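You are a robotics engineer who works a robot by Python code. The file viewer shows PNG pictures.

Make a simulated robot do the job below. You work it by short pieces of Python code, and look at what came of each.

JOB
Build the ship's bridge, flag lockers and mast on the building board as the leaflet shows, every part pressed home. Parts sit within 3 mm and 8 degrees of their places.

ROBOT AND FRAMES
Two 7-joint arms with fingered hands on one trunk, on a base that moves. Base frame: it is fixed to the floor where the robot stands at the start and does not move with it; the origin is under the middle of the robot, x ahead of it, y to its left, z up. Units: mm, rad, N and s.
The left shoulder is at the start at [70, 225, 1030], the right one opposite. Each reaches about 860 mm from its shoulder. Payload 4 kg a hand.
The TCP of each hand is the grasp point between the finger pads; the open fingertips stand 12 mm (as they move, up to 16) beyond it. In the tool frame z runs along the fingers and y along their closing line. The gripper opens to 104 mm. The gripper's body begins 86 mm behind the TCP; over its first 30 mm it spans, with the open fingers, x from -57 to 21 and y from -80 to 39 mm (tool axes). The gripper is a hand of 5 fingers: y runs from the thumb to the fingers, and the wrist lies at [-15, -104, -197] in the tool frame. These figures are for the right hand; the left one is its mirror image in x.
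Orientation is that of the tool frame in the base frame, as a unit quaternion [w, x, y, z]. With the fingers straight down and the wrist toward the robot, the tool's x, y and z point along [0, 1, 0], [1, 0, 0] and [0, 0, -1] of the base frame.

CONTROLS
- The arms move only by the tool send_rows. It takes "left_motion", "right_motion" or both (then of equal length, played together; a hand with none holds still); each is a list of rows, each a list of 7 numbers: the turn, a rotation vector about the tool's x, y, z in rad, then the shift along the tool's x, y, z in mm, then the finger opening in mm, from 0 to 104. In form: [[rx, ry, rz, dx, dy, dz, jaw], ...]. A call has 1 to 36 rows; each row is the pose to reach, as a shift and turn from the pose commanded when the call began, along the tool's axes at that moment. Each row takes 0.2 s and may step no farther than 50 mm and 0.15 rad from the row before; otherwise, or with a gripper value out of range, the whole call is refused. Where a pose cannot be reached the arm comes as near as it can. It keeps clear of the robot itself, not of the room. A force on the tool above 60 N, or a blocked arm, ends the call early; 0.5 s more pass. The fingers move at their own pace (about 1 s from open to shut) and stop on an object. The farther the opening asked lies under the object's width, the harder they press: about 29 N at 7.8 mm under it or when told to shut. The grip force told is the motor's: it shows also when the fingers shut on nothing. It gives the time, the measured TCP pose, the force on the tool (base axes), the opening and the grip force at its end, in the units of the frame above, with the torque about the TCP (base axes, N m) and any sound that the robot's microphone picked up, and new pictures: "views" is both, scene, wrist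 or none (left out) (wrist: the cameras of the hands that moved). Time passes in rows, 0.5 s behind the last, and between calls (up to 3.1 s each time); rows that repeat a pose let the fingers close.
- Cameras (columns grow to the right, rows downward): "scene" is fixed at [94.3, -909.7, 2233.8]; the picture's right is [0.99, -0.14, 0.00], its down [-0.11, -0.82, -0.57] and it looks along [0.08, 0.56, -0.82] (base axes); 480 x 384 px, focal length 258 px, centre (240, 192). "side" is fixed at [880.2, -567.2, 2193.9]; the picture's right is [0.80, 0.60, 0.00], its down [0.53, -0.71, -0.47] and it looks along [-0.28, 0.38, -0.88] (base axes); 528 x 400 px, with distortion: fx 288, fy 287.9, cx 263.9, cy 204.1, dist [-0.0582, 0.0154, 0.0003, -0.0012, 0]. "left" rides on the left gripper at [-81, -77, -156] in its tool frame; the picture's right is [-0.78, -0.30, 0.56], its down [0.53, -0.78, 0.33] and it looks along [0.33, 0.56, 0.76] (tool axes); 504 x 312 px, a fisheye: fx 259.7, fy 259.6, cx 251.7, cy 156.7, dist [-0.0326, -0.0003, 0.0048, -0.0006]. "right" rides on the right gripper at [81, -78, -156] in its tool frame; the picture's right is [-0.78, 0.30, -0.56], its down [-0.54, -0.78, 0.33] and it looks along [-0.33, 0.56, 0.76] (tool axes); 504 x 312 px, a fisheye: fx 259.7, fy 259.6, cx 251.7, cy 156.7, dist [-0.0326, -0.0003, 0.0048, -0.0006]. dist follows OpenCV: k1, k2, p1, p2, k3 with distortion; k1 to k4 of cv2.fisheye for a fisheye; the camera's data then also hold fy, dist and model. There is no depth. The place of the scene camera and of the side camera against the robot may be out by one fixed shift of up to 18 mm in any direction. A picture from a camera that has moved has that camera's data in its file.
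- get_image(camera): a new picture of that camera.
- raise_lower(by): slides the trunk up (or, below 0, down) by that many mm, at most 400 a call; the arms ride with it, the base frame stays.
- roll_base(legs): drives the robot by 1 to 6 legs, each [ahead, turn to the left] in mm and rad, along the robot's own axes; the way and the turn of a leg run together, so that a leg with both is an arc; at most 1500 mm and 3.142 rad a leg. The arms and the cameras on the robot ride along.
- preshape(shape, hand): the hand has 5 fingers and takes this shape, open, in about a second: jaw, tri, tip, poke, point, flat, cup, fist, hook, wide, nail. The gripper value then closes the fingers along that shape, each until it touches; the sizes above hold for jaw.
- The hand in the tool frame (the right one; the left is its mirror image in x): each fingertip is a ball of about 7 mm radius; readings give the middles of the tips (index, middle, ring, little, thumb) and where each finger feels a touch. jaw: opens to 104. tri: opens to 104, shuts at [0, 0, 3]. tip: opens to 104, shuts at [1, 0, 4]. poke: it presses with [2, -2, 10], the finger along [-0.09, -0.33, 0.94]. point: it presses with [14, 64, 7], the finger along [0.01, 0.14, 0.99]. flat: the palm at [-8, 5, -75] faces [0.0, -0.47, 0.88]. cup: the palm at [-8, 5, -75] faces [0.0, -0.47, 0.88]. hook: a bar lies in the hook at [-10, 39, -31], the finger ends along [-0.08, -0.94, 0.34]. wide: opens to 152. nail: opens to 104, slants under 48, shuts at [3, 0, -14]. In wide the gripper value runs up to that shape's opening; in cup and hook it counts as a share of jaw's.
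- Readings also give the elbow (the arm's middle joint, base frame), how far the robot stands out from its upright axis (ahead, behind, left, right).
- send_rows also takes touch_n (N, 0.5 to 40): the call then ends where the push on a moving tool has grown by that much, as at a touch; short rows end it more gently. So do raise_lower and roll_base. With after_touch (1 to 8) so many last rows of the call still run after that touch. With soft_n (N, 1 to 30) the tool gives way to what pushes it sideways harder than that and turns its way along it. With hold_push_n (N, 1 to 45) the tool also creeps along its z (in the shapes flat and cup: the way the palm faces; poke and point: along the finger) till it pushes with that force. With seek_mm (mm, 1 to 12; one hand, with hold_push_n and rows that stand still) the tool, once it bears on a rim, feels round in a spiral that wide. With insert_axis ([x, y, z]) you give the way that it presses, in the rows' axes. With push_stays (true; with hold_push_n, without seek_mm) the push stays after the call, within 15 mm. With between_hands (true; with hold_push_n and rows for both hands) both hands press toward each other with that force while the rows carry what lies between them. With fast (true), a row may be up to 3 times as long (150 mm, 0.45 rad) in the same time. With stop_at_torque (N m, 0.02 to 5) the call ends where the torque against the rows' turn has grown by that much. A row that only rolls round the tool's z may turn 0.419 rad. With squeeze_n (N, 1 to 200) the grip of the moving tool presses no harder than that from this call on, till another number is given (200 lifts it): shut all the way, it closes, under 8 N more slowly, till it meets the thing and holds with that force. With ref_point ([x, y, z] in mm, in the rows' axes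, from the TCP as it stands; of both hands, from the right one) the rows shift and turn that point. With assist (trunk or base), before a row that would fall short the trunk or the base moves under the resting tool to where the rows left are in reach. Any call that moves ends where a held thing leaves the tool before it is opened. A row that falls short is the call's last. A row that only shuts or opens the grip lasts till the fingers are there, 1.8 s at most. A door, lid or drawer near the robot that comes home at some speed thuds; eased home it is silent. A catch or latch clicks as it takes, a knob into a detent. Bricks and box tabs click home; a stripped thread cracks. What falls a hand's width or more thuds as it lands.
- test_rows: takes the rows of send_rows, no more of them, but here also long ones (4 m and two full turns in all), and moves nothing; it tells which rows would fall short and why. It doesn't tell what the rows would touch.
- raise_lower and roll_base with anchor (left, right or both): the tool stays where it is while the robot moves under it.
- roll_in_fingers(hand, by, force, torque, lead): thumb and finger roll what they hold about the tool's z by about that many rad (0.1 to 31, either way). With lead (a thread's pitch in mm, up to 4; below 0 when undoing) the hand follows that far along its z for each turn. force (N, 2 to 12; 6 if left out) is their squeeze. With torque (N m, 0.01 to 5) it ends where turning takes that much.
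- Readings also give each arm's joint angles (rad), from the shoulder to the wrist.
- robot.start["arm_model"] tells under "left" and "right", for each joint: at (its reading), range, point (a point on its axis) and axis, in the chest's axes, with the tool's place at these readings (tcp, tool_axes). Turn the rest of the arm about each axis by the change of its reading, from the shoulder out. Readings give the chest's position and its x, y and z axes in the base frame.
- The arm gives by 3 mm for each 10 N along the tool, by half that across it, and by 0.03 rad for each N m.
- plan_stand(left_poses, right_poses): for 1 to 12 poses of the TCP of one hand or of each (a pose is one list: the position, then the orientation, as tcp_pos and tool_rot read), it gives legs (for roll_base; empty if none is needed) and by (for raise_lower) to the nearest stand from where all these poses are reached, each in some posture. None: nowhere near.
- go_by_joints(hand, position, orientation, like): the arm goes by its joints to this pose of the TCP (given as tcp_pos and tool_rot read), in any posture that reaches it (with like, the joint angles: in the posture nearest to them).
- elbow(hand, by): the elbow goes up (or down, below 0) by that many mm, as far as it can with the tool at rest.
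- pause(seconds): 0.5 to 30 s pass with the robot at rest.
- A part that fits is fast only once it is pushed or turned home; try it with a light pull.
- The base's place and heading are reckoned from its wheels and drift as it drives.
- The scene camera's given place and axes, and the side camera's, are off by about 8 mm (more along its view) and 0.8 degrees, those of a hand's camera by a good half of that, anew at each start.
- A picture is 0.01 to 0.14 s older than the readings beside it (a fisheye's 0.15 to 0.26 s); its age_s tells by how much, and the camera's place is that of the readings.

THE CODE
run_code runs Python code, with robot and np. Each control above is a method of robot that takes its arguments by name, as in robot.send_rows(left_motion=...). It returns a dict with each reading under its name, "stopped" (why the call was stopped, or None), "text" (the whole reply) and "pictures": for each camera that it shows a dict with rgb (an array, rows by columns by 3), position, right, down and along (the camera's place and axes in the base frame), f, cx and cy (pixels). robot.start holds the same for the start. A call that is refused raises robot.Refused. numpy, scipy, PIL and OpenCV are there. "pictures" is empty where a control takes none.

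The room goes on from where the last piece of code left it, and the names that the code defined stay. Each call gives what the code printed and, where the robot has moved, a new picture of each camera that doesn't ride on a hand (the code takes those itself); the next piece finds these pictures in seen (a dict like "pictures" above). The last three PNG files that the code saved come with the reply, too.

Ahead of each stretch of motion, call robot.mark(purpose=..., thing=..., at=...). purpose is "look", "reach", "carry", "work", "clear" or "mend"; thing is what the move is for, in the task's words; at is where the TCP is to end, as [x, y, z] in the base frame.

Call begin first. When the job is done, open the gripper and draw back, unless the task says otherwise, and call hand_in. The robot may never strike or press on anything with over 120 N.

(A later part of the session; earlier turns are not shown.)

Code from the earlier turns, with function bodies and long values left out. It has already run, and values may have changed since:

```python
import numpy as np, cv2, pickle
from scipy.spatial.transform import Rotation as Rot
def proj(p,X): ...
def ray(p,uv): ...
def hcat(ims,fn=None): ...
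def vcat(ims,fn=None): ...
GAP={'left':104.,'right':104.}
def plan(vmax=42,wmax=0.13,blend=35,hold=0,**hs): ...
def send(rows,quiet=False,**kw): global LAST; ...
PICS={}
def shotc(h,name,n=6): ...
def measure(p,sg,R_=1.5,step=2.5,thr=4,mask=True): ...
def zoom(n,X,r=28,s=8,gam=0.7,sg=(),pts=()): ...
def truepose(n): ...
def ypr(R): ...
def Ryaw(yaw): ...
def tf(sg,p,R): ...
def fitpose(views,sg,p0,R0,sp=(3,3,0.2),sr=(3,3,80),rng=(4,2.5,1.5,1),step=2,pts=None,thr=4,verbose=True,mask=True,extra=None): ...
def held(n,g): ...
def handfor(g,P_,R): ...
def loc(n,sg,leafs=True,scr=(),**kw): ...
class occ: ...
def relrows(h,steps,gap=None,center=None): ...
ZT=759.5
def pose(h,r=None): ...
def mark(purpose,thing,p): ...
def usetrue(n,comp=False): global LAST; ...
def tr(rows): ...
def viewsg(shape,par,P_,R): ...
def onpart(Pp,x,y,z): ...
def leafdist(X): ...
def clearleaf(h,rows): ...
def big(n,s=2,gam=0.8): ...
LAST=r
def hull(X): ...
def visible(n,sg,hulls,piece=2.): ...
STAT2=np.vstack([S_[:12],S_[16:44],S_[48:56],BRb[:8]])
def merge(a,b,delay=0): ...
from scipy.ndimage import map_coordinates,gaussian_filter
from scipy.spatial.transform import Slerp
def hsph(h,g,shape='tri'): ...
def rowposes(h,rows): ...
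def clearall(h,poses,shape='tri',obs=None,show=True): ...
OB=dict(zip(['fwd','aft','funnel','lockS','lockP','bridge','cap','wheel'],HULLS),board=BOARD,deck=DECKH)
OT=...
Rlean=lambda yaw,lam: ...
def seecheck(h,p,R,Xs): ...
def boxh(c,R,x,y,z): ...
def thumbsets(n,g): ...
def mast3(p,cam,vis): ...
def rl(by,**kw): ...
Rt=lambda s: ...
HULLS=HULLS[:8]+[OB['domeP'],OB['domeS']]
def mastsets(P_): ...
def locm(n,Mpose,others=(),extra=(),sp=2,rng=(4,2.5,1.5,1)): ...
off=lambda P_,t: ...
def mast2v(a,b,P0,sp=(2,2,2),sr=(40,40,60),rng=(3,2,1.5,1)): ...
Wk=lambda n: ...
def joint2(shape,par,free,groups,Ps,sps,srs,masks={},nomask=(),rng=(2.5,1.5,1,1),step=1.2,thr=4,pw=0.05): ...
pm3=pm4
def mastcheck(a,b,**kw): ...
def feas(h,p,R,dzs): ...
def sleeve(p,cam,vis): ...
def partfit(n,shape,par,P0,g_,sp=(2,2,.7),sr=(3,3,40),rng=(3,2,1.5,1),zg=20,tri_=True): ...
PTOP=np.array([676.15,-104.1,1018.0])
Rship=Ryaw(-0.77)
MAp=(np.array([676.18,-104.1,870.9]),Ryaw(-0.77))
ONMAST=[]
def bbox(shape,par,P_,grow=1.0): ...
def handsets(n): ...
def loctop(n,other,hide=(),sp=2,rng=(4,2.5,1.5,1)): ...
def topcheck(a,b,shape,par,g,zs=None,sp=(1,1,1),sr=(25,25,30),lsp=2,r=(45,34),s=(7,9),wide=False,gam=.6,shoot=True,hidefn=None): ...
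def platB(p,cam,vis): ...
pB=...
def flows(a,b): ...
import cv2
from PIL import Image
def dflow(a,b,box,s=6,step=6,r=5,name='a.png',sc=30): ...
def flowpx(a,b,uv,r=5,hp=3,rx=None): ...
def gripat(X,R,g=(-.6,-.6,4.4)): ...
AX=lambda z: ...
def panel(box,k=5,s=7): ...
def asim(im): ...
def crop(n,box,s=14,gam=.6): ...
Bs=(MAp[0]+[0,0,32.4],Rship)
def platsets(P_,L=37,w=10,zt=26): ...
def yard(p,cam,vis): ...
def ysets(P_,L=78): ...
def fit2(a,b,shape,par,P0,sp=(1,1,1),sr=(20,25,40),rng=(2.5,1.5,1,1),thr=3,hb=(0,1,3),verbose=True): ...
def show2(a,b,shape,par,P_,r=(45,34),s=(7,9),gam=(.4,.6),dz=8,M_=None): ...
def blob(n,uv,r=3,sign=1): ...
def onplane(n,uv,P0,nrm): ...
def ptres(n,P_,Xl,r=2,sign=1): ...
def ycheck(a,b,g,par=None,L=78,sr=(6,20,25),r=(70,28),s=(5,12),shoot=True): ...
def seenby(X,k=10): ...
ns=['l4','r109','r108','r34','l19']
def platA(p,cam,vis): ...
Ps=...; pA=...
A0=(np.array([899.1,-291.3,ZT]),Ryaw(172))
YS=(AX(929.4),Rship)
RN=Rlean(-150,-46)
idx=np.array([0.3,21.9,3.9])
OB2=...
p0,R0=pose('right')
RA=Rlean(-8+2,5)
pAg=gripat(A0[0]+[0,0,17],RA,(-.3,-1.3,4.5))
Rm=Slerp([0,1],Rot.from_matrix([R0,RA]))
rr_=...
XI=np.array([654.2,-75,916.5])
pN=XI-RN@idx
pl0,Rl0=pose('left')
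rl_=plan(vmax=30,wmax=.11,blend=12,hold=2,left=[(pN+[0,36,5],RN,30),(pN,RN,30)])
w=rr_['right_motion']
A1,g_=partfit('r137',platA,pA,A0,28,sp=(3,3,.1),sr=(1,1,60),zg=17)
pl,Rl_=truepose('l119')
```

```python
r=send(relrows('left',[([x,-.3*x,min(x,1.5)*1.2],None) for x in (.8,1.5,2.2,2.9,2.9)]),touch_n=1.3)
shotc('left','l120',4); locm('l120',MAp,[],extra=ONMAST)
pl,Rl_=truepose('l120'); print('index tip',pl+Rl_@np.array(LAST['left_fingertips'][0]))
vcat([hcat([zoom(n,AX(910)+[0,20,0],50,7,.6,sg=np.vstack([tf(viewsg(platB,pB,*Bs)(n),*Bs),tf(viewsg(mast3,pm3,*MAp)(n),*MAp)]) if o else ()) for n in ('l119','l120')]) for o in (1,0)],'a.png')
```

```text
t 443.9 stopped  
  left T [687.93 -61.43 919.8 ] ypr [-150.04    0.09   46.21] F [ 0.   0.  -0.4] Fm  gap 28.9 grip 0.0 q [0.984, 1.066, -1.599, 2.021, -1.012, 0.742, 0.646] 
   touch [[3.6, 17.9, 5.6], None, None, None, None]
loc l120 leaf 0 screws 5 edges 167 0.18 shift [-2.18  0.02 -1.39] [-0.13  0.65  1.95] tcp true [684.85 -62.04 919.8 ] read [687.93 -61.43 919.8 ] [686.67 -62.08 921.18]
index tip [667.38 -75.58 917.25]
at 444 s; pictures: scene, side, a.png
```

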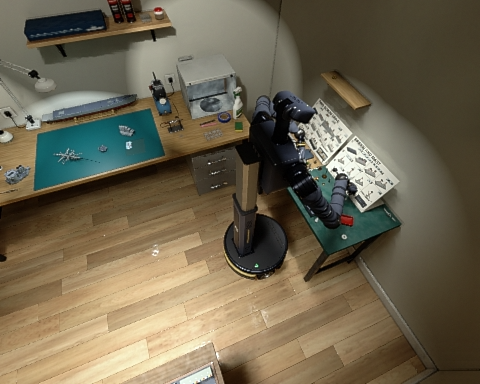

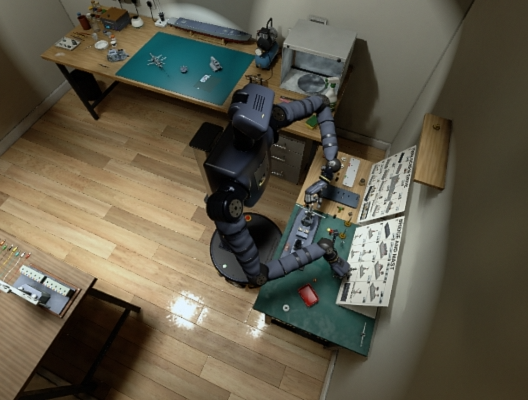

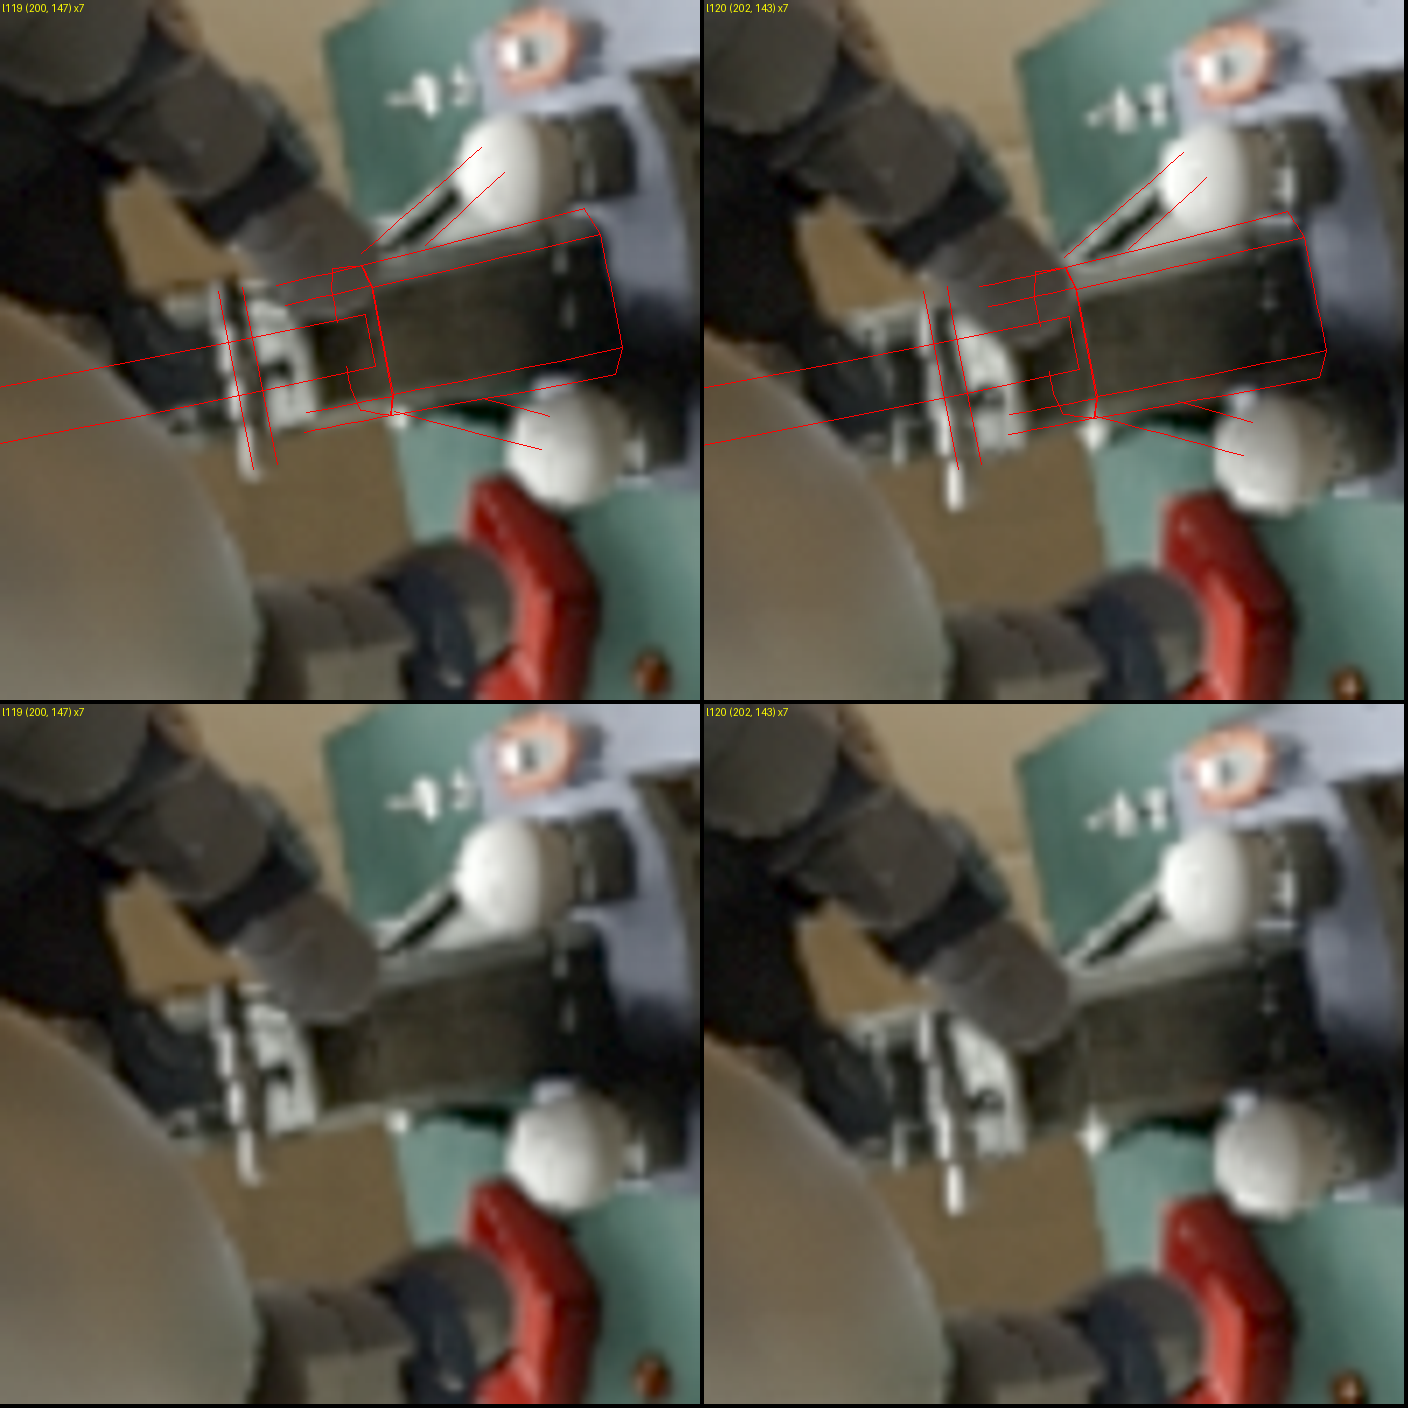

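```python
def warpto(a,b,P0,nrm,box,s=8):
    """picture b seen from camera a, through the plane (P0,nrm)"""
    xs,ys=np.meshgrid(np.arange(box[0],box[2],1/s),np.arange(box[1],box[3],1/s)); uv=np.c_[xs.ravel(),ys.ravel()]
    d=ray(PICS[a],uv); o=PICS[a]['position']; X=o+d*(((P0-o)@nrm)/(d@nrm))[:,None]; w=proj(PICS[b],X)
    im=np.stack([map_coordinates(np.asarray(PICS[b]['rgb'],float)[...,c],[w[:,1],w[:,0]],order=3,mode='nearest') for c in range(3)],-1).reshape(xs.shape+(3,))
    return im
def frontv(n,v,ur=(640,712),zr=(835,945),s=8,gam=.6):
    us,zs=np.meshgrid(np.arange(ur[1],ur[0],-1/s),np.arange(zr[1],zr[0],-1/s)); X=np.c_[us.ravel(),np.full(us.size,v),zs.ravel()]; w=proj(PICS[n],X)
    im=np.stack([map_coordinates(np.asarray(PICS[n]['rgb'],float)[...,c],[w[:,1],w[:,0]],order=3,mode='nearest') for c in range(3)],-1).reshape(us.shape+(3,))
    im=np.ascontiguousarray((255*(np.clip(im,0,255)/255)**gam).astype(np.uint8))
    for u in range(646,712,10): x=int((ur[1]-u-.2)*s); cv2.line(im,(x,0),(x,im.shape[0]),(255,255,0) if u==676 else (255,80,80),1)
    for z in range(zr[0]//10*10+10,zr[1],10): y=int((zr[1]-z)*s); cv2.line(im,(0,y),(25,y),(255,255,0),1); cv2.putText(im,str(z),(2,y-2),0,.4,(255,255,0))
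    return Image.fromarray(im)
vcat([hcat([frontv(n,-94.,s=7) for n in ('l118','l119','l120')]),hcat([frontv(n,-79.,zr=(845,935),s=7) for n in ('l118','l119','l120')])],'a.png')
```

```text
at 444 s; pictures: a.png
```

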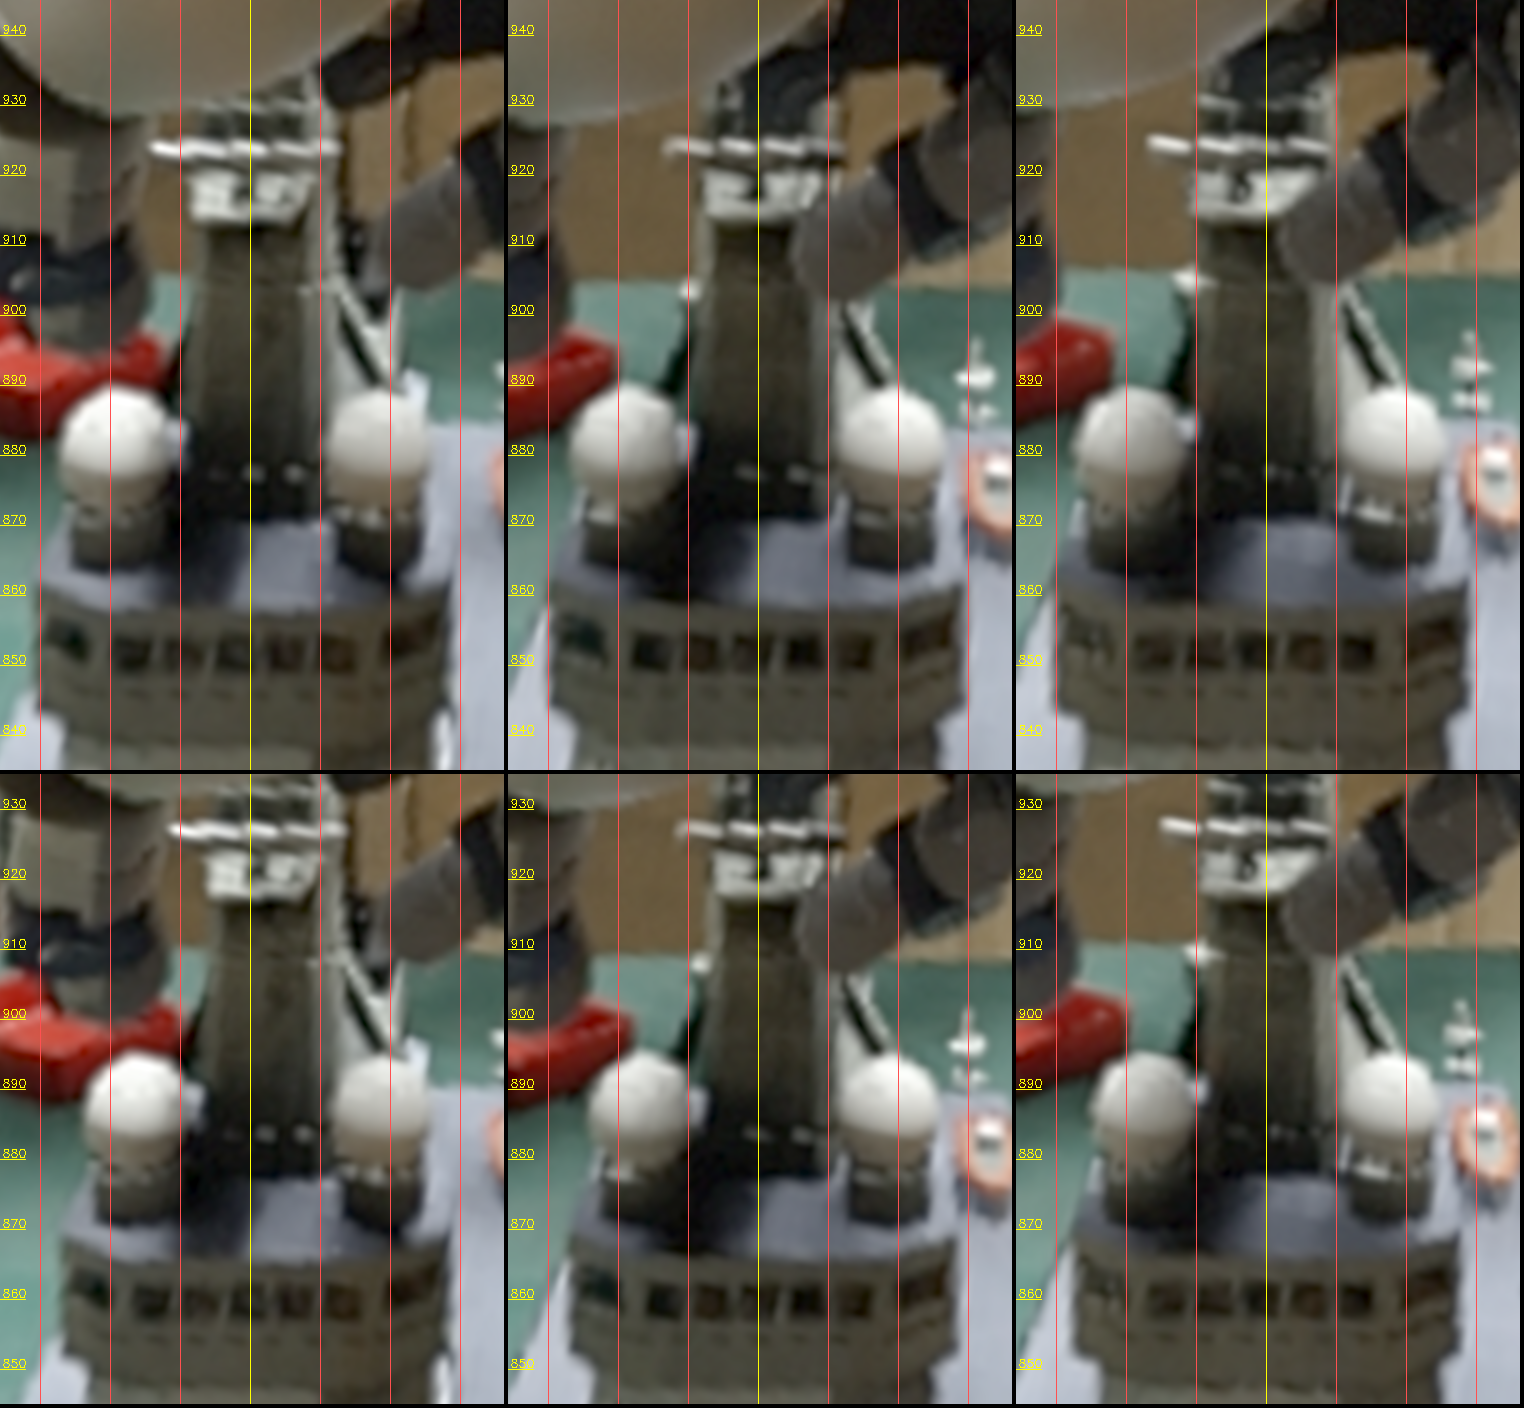

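```python
pl,Rl_=pose('left')
rl_=plan(vmax=30,wmax=.11,blend=10,hold=2,left=[(pl+[-9,6,0],Rl_,30),(pl+[-8,36,4],Rl_,30),(pl0,Rl0,30)])
clearall('left',rowposes('left',rl_),'tip',obs=OB2|OT)
mark('clear','larger radar platform',pl0)
r=send(rl_)
shotc('left','l121',4); loctop('l121','r137',[])
vcat([hcat([frontv(n,-94.,s=7) for n in ('l111','l113','l121')]),hcat([frontv(n,-79.,zr=(845,935),s=7) for n in ('l111','l113','l121')])],'a.png')
```

```text
[679. -51. 920.] [ 0.36 -0.62 -0.69] 30 (0, 'platB', [0, 22, 4])
[680. -27. 924.] [ 0.36 -0.62 -0.69] 30 (20, 'platB', [0, 22, 4])
[701. -23. 924.] [ 0.42 -0.59 -0.69] 30 (23, 'platB', [0, 22, 4])
[724. -20. 924.] [ 0.47 -0.54 -0.69] 30 (25, 'platB', [0, 22, 4])
[746. -17. 925.] [ 0.52 -0.49 -0.69] 30 (27, 'platB', [-4, 33, -10])
[764. -14. 925.] [ 0.56 -0.45 -0.69] 30 (29, 'platB', [-8, 40, -25])
[774. -13. 925.] [ 0.58 -0.42 -0.69] 30 (31, 'platB', [-10, 44, -32])
[774. -13. 925.] [ 0.58 -0.42 -0.69] 30 (31, 'platB', [-10, 44, -32])
[774. -13. 925.] [ 0.58 -0.42 -0.69] 30 (31, 'platB', [-10, 44, -32])
t 446.1 stopped  
  left T [771.51 -12.43 924.5 ] ypr [-125.84   -0.28   45.88] F [-0.09  0.44  0.5 ] Fm [0.26 0.14 0.03] gap 28.9 grip 0.1 q [1.018, 1.154, -1.592, 1.96, -0.946, 0.508, 0.792] 
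   touch None
loc l121 leaf 5 screws 7 edges 240 0.2 shift [-2.02 -0.28  1.02] [2.58 0.95 1.28] tcp true [770.27 -12.78 926.73] read [771.51 -12.43 924.5 ] [772.12 -12.77 926.23]
at 446 s; pictures: scene, side, a.png
```

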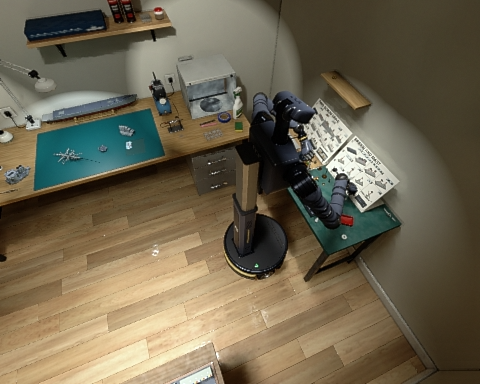

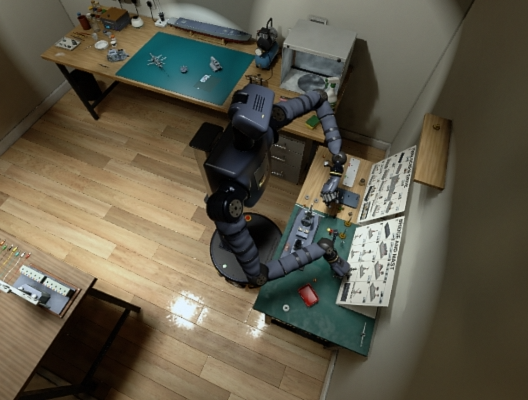

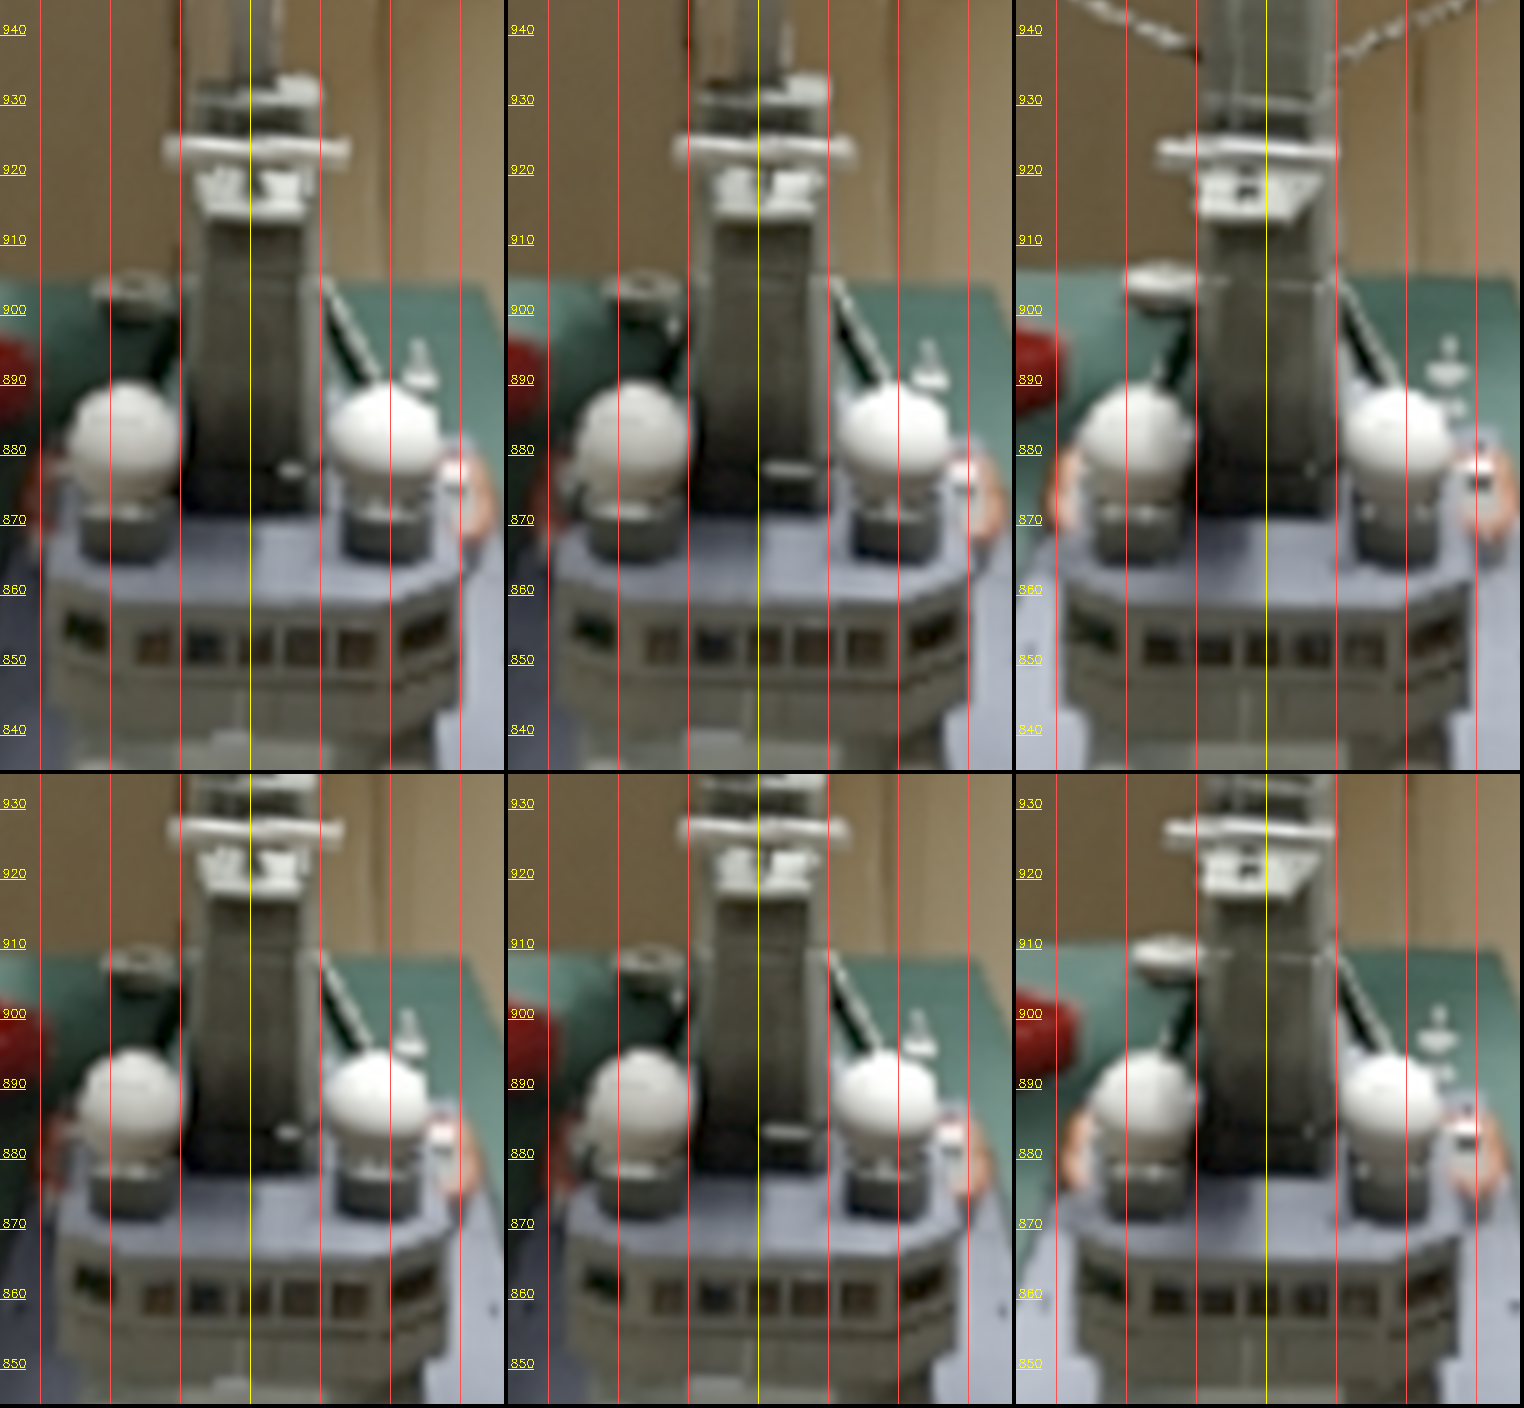

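```python
usetrue('r137'); p0,R0=pose('right')
pAg=gripat(A1[0]+[0,0,16.5],R0,(-.5,-1.3,4.5)); d=pAg-p0; print(d)
S2=hsph('right',26); print('leaflet',(leafdist(pAg+S2[:,:3]@R0.T)-S2[:,3]).min())
mark('reach','smaller radar platform',pAg)
r=send(relrows('right',[([d[0]*a,d[1]*a,d[2]*b],None,g) for a,b,g in ((.6,.12,28),(1,.35,27),(1,.62,26),(1,.85,26),(1,1,26),(1,1,26))]),touch_n=3)
shotc('right','r138',4); loc('r138',visible('r138',STAT2,HULLS),True,sp=2,rng=(4,2.5,1.5,1))
A2,g_=partfit('r138',platA,pA,A1,26,sp=(3,3,.3),sr=(1,1,40),zg=16.5)
vcat([hcat([zoom('r138',A0[0]+[0,0,15],45,7,.6,sg=tf(viewsg(platA,pA,*A2)('r138'),*A2) if o else ()) for o in (1,0)])],'a.png')
```

```text
true r137 [ 894.15 -291.72  813.76] [-6.12  0.03 -4.93]
[  6.35   1.79 -33.35]
leaflet 4.649041629656772
t 448.0 stopped  
  right T [ 901.96 -290.88  781.7 ] ypr [-6.19  0.07 -5.03] F [-0.42 -0.4  -0.3 ] Fm  gap 26.9 grip 0.0 q [0.527, 0.361, -0.944, 1.44, 0.049, -1.185, 0.984] 
   touch None
loc r138 leaf 9 screws 0 edges 0 None shift [-0.47 -0.66 -0.07] [0.58 3.28 0.25] tcp true [ 900.77 -290.52  781.5 ] read [ 901.96 -290.88  781.7 ] [ 901.73 -289.98  781.85]
pose [ 899.33 -290.86  759.14] ypr [171.69   0.01  -0.  ] d [ 0.22 -0.19 -0.33 -0.15 -0.16  0.24] sd [0.12 0.18 0.26 0.99 0.99 8.89] [(258, 0.27)]
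grip point in hand [ 0.02 -1.39  5.88] axis [-0.09 -0.   -1.  ] x [-1.   -0.04  0.09]
at 448 s; pictures: scene, side, a.png
```

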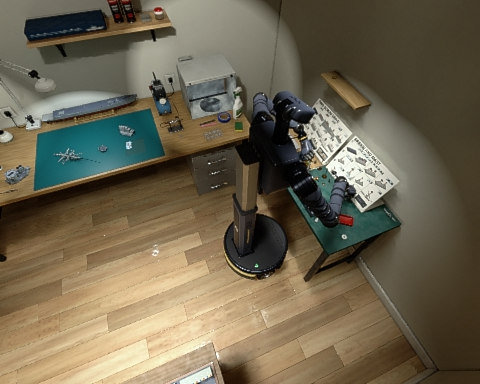

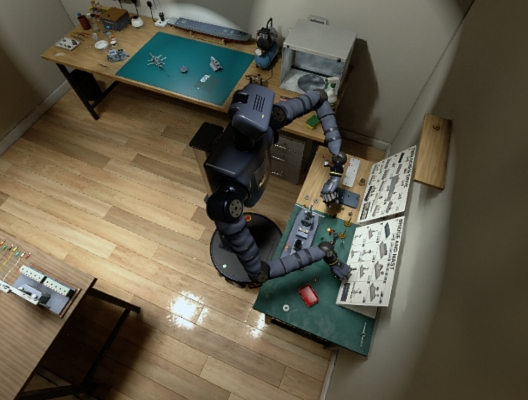

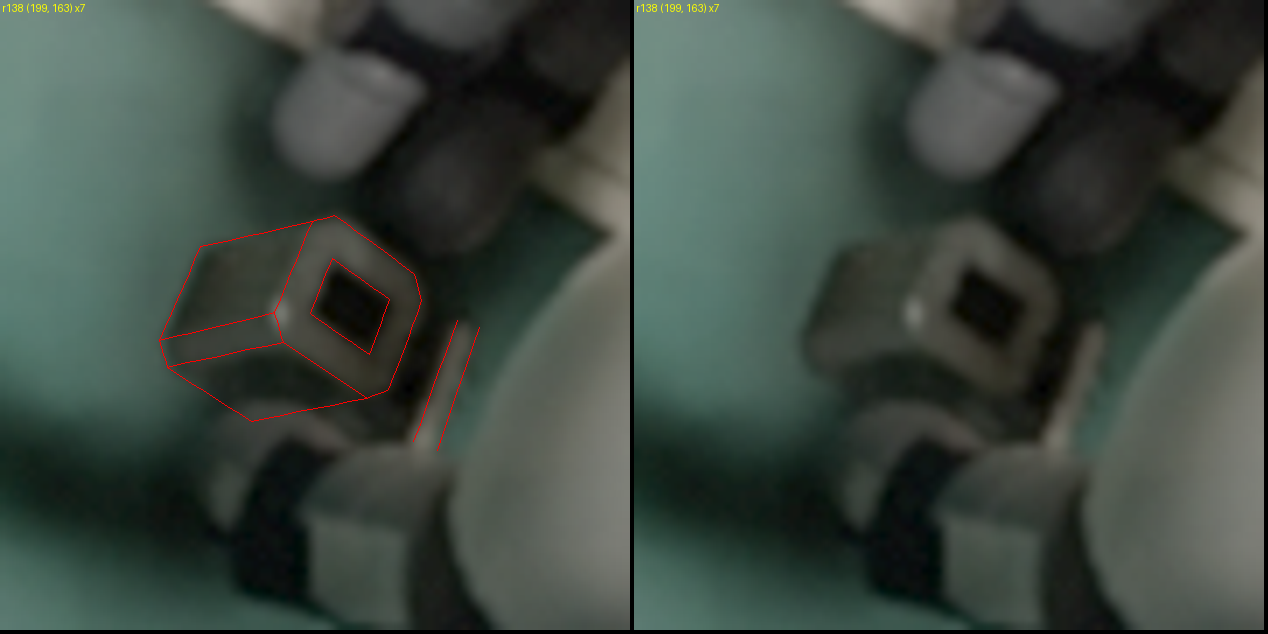

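```python
usetrue('r138')
r=send({'right_motion':[[0,0,0,0,0,0,0]]*2},squeeze_n=6)
shotc('right','r139',4); loc('r139',visible('r139',STAT2,HULLS),True,sp=2,rng=(4,2.5,1.5,1))
A3,gA=partfit('r139',platA,pA,A2,PICS['r139']['gap'],sp=(2,2,.5),sr=(15,15,80),zg=17.5)
vcat([hcat([zoom('r139',A0[0]+[0,0,15],45,7,.6,sg=tf(viewsg(platA,pA,*A3)('r139'),*A3) if o else ()) for o in (1,0)])],'a.png')
usetrue('r139'); p0,R0=pose('right')
pH,RH=handfor(gA,PTOP+[0,0,12],Rship); print(pH,ypr(RH))
Rw=lambda y,l=5:Rlean(y,l)
rows=plan(vmax=42,wmax=.145,blend=30,hold=2,right=[(p0+[-8,0,50],R0,0),(np.array([820,-310,930.]),Rw(45),0),(np.array([735,-260,1050.]),Rw(115),0),(pH+[5,-50,22],RH,0),(pH,RH,0)])
print(len(rows['right_motion'])); clearall('right',rowposes('right',rows),'tri',obs=OB|OT); clearleaf('right',rows['right_motion']); print(tr(rows))
def handgap(pr,Rr,gr,pl,Rl_,gl,sr='tri',sl='tip'):
    A=hsph('right',gr,sr); B=hsph('left',gl,sl); XA_=pr+A[:,:3]@Rr.T; XB=pl+B[:,:3]@Rl_.T
    D=np.linalg.norm(XA_[:,None]-XB[None],axis=2)-A[:,3][:,None]-B[:,3][None]; i=np.unravel_index(D.argmin(),D.shape); return round(float(D.min())),A[i[0],:3].round().tolist(),B[i[1],:3].round().tolist()
for dz in (0,-40,-80): print(handgap(pH+[0,0,dz],RH,20,*pose('left'),30))
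print(seecheck('right',pH,RH,[PTOP,AX(960),AX(900)]))
```

```text
true r138 [ 900.77 -290.52  781.5 ] [-6.15  0.1  -4.97]
t 449.3 stopped  
  right T [ 902.32 -291.49  782.1 ] ypr [-6.19  0.07 -5.03] F [-0.03  1.04  1.6 ] Fm [-0.06 -0.09  0.38] gap 11.2 grip 5.1 q [0.529, 0.363, -0.942, 1.44, 0.049, -1.187, 0.984] 
   touch [[6.4, 7.5, 5.2], [-6.7, 7.8, 3.6], None, None, [-0.3, -8.6, 3.3]]
loc r139 leaf 9 screws 0 edges 0 None shift [-0.15 -0.54 -0.21] [1.08 2.92 0.75] tcp true [ 901.45 -290.8   781.74] read [ 902.32 -291.49  782.1 ] [ 901.97 -290.49  782.25]
pose [ 899.69 -292.18  758.76] ypr [171.22   0.69   0.02] d [  0.36  -1.31  -0.37  -2.23 -11.73  -8.08] sd [0.21 0.26 0.36 5.24 7.4  9.94] [(219, 0.22)]
grip point in hand [-1.06 -1.82  5.59] axis [-0.09 -0.01 -1.  ] x [-1.   -0.05  0.09]
true r139 [ 901.45 -290.8   781.74] [-6.15  0.04 -4.97]
[ 674.32 -105.69 1052.96] [-178.15    0.73   -4.91]
28
[ 898. -291.  805.] [-0.01 -0.09 -1.  ] 0 (33, 'table', [9, 11, 4])
[ 890. -292.  836.] [-0.01 -0.09 -1.  ] 0 (59, 'armY', [81, -78, -160])
[ 878. -295.  853.] [ 0.01 -0.09 -1.  ] 0 (74, 'armY', [81, -78, -160])
[ 866. -298.  868.] [ 0.02 -0.08 -1.  ] 0 (83, 'sleeveY', [81, -78, -160])
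[ 854. -301.  885.] [ 0.03 -0.08 -1.  ] 0 (87, 'tray', [0, -13, 3])
[ 841. -304.  901.] [ 0.04 -0.08 -1.  ] 0 (96, 'deck', [0, -13, 3])
[ 830. -308.  917.] [ 0.05 -0.07 -1.  ] 0 (108, 'aft', [0, -21, -10])
[ 818. -309.  933.] [ 0.06 -0.06 -1.  ] 0 (106, 'aft', [0, -13, 3])
[ 808. -303.  947.] [ 0.07 -0.05 -1.  ] 0 (110, 'lockS', [9, 15, -1])
[ 797. -297.  962.] [ 0.08 -0.04 -1.  ] 0 (105, 'funnel', [0, -13, 3])
[ 787. -291.  977.] [ 0.08 -0.03 -1.  ] 0 (111, 'funnel', [9, 11, 4])
[ 777. -285.  991.] [ 0.09 -0.01 -1.  ] 0 (108, 'sleeveY', [12, 46, -76])
[ 767. -279. 1005.] [ 0.09 -0.   -1.  ] 0 (106, 'sleeveY', [-10, 45, -65])
[ 756. -272. 1020.] [ 0.09  0.01 -1.  ] 0 (104, 'post', [-10, 47, -80])
[ 746. -267. 1034.] [ 0.08  0.02 -1.  ] 0 (99, 'post', [-10, 47, -80])
[ 736. -260. 1048.] [ 0.08  0.04 -1.  ] 0 (97, 'post', [-10, 45, -65])
[ 728. -248. 1053.] [ 0.07  0.05 -1.  ] 0 (89, 'post', [-45, 22, -58])
[ 721. -235. 1056.] [ 0.07  0.06 -1.  ] 0 (78, 'post', [-44, 16, -44])
[ 714. -221. 1059.] [ 0.06  0.06 -1.  ] 0 (72, 'post', [-28, 22, -37])
[ 707. -208. 1062.] [ 0.05  0.07 -1.  ] 0 (65, 'post', [-10, 36, -27])
[ 700. -195. 1066.] [ 0.04  0.08 -1.  ] 0 (59, 'post', [-10, 31, -19])
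[ 693. -182. 1069.] [ 0.03  0.08 -1.  ] 0 (52, 'post', [-9, 21, -6])
[ 686. -168. 1072.] [ 0.02  0.08 -1.  ] 0 (43, 'post', [-9, 11, 4])
[ 679. -153. 1073.] [ 0.01  0.09 -1.  ] 0 (43, 'post', [0, -13, 3])
[ 676. -123. 1061.] [ 0.01  0.09 -1.  ] 0 (30, 'post', [9, 11, 4])
[ 674. -106. 1053.] [ 0.01  0.09 -1.  ] 0 (23, 'post', [9, 11, 4])
[ 674. -106. 1053.] [ 0.01  0.09 -1.  ] 0 (23, 'post', [9, 11, 4])
[ 674. -106. 1053.] [ 0.01  0.09 -1.  ] 0 (23, 'post', [9, 11, 4])
camera, hand to leaflet [182.6    2.82]
28 rows; every row is in reach
True
(74, [0.0, -19.0, 3.0], [36.0, 28.0, -100.0])
(59, [-40.0, 2.0, -45.0], [36.0, 28.0, -100.0])
(48, [-40.0, 2.0, -45.0], [10.0, 47.0, -80.0])
(array([ 754.12, -200.67, 1208.73]), array([[225.55, 212.64],
       [196.24, 217.74],
       [175.65, 221.05]]), array([14.78, 29.08, 46.18]))
at 449 s; pictures: scene, side, a.png
```

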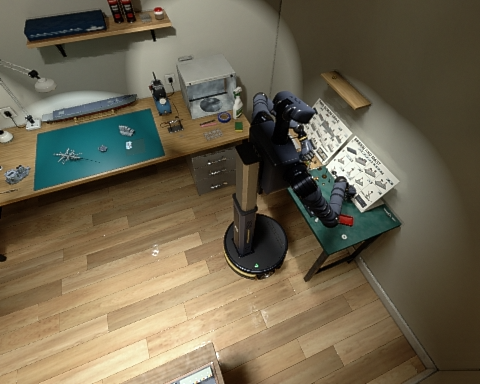

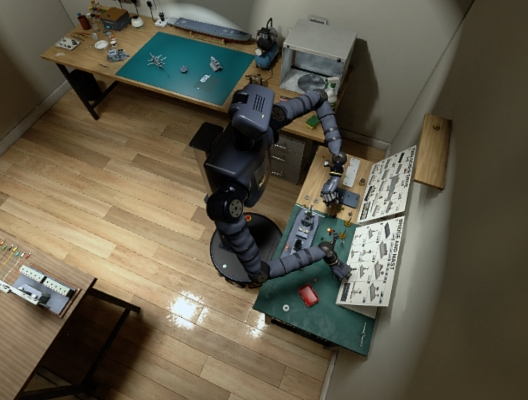

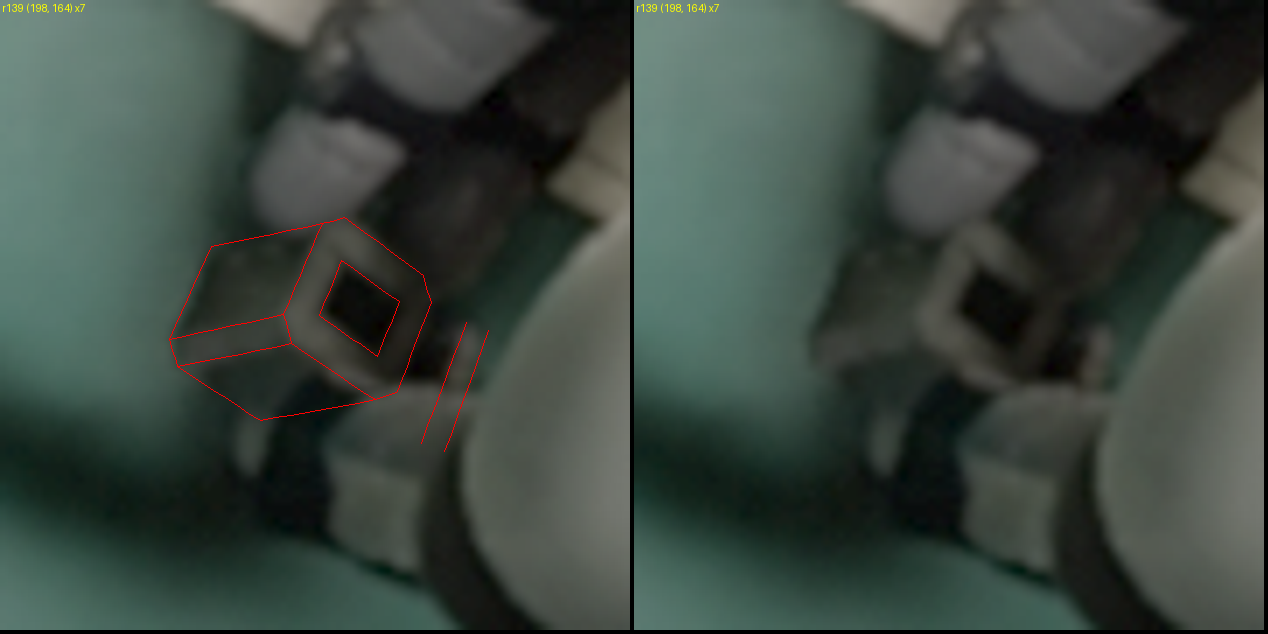

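```python
mark('carry','smaller radar platform',pH)
w=rows['right_motion']; w.insert(0,[x*.35 for x in w[0][:6]]+[0])
r=send(rows)
def mastnow(a,b,hide,sp=(1,1,.3),sr=(6,6,15)):
    with occ(a,*hide,*thumbsets(a,PICS[a]['gap']),*ONMAST):
        with occ(b,*hide,*handsets(a),*ONMAST): return fitpose([a,b],viewsg(mast3,pm3,*MAp),*MAp,sp=sp,sr=sr,rng=(2.5,1.5,1),step=1.,mask=False,verbose=True)
def pcheck(a,b,shape,par,g,hidefn,lsp=2,sp=(1,1,1),sr=(25,25,40),r=(45,28),s=(7,12),shoot=True,hb=(0,1,3),gam=(.5,.6)):
    global MN
    if shoot: shotc('right',a,4); shotc('left',b,4)
    rg=(5,3,2,1) if lsp>2 else (3,2,1.5,1)
    locm(a,MAp,[b],extra=hidefn(held(a,g))+ONMAST,sp=lsp,rng=rg); H_=held(a,g); locm(b,MAp,[a],extra=hidefn(H_)+ONMAST,sp=lsp,rng=rg)
    P_=fit2(a,b,shape,par,H_,sp=sp,sr=sr,hb=hb); MN=mastnow(a,b,hidefn(P_)); zc=P_[0][2]-MN[0][2]
    print('held',off(H_,(PTOP,Rship)),'\npart',off(P_,(PTOP,Rship)),'\nmast',off(MN,MAp),'\npart to post',np.round(P_[0]-onpart(MN,0,0,zc),2))
    show2(a,b,shape,par,P_,r=r,s=s,M_=MN,gam=gam); return P_
asets=lambda P_:platsets(P_,L=27,w=10,zt=23)
Ah=pcheck('r140','l122',platA,pA,gA,asets,lsp=4)
```

```text
t 455.4 stopped  
  right T [ 673.28 -103.15 1054.5 ] ypr [-178.3     0.65   -4.9 ] F [0.18 0.68 0.6 ] Fm [-0.13  0.05 -0.4 ] gap 11.1 grip 6.3 q [1.37, 0.126, -1.424, 1.63, 2.023, -1.688, -1.651] 
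   touch [[3.1, 6.4, 3.7], [-8.1, 8.2, 2.8], None, None, [-2.2, -6.6, 2.7]]
loc r140 leaf 0 screws 6 edges 287 0.15 shift [-3.3  -0.42 -0.96] [ 4.2  -9.34  1.56] tcp true [ 669.92 -102.7  1053.4 ] read [ 673.28 -103.15 1054.5 ] [ 671.9  -102.81 1054.71]
loc l122 leaf 5 screws 6 edges 164 0.19 shift [-1.01  0.6   0.12] [0.56 1.81 0.4 ] tcp true [770.97 -12.47 926.28] read [771.5  -12.84 924.7 ] [771.99 -13.16 926.41]
pose [ 671.7  -100.32 1029.24] ypr [-5.45 -1.24  0.6 ] d [ -0.16   0.79  -1.21   9.55 -17.36 -81.19] sd [ 0.13  0.27  0.19  9.46  7.59 11.57] [(78, 0.33), (44, 0.27)]
pose [ 676.31 -104.63  870.02] ypr [-4.17  0.27  0.99] d [  0.13  -0.53  -0.88  17.48   3.95 -59.33] sd [0.06 0.13 0.1  1.83 0.8  4.79] [(151, 0.28), (311, 0.25)]
held (array([-4.28,  2.99, 12.45]), array([-0.  , -0.27, -0.02])) 
part (array([-4.45,  3.78, 11.24]), array([ 0.53, -1.27, -4.67])) 
mast (array([ 0.13, -0.53, -0.88]), array([ 1.  ,  0.23, -3.4 ])) 
part to post [-5.15  7.12  0.03]
at 455 s; pictures: scene, side, a.png
```

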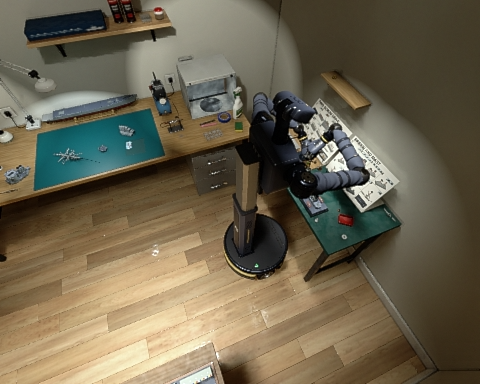

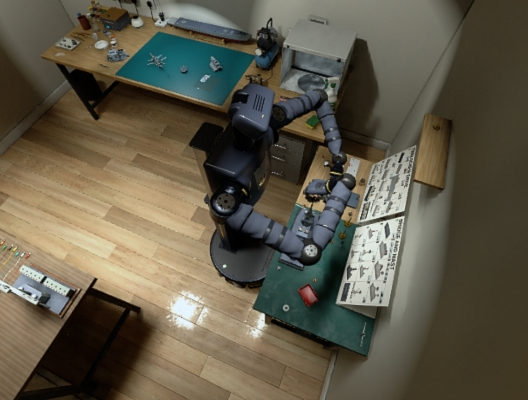

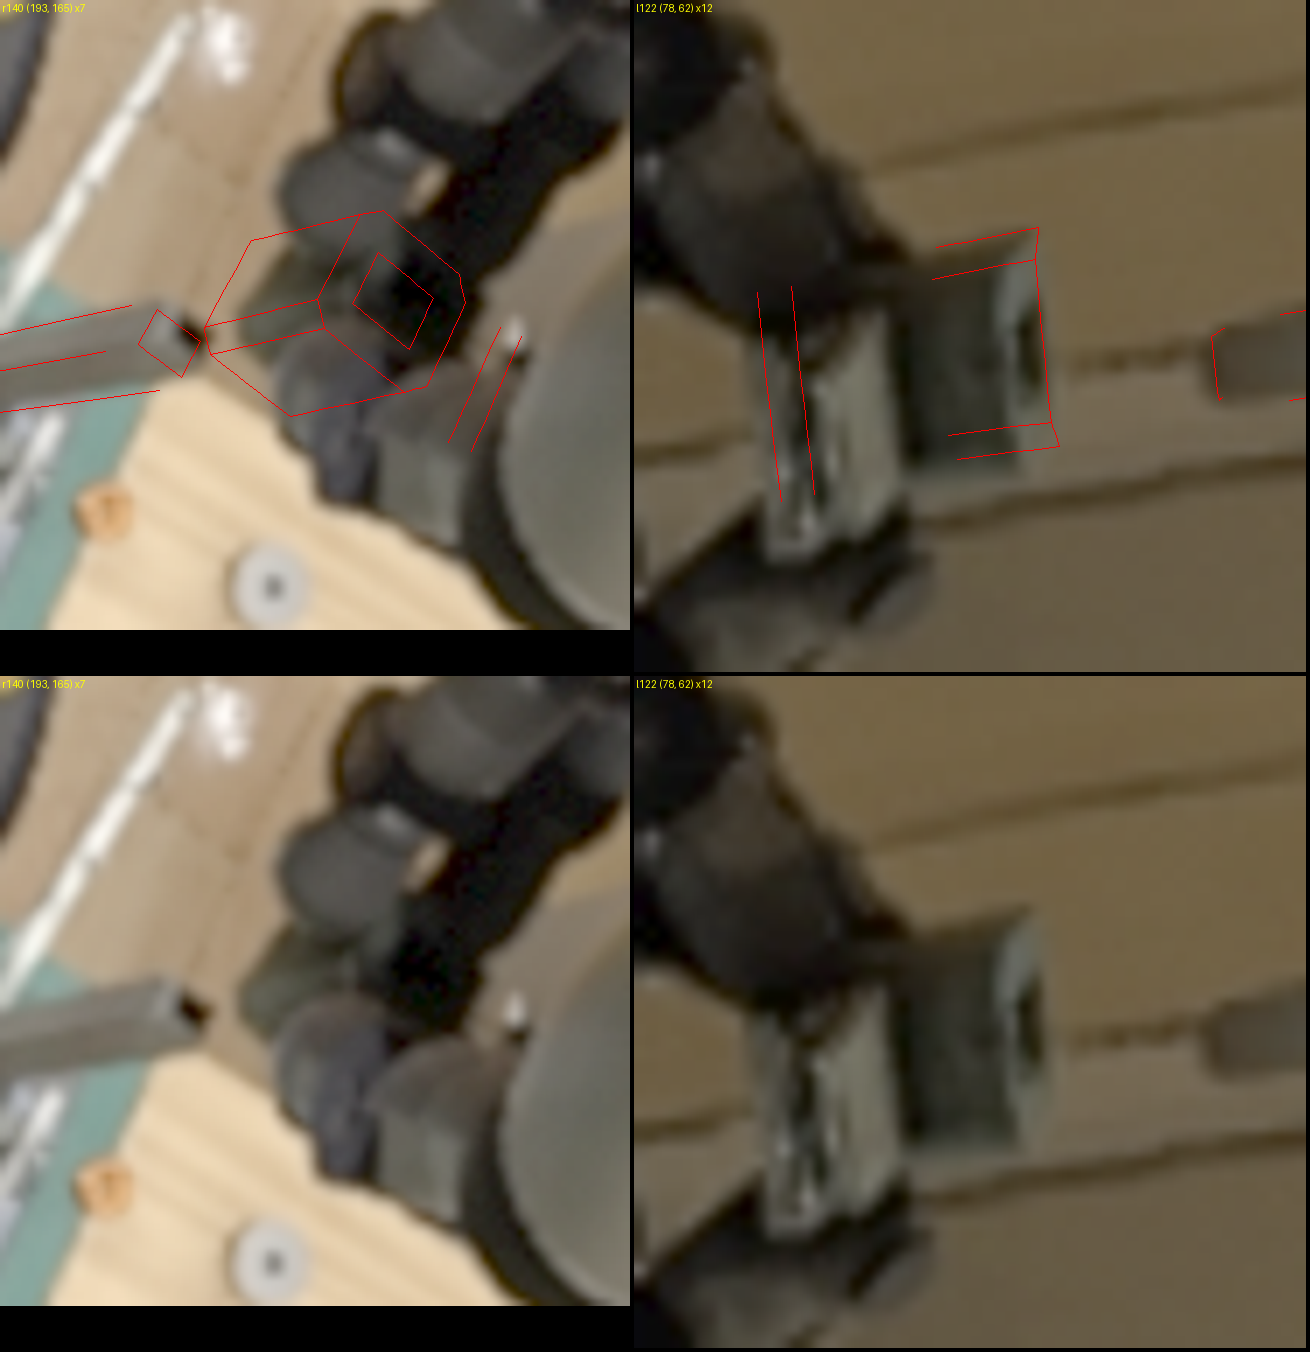

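```python
H_=held('r140',gA)
def escore(n,sg,masks=()):
    with occ(n,*masks): M=measure(PICS[n],sg,1.0,.8,3,False)
    return M
M=escore('l122',tf(viewsg(platA,pA,*H_)('l122'),*H_)); print(type(M),[np.shape(x) for x in M] if isinstance(M,(tuple,list)) else np.shape(M))
vcat([hcat([crop('r140',(205,180,280,235),11,.45),crop('l122',(80,68,135,122),11,.5)]),hcat([big('r140',1.4),crop('l122',(100,0,330,170),3,.6)])],'a.png')
```

```text
<class 'numpy.ndarray'> (47, 6)
at 455 s; pictures: a.png
```

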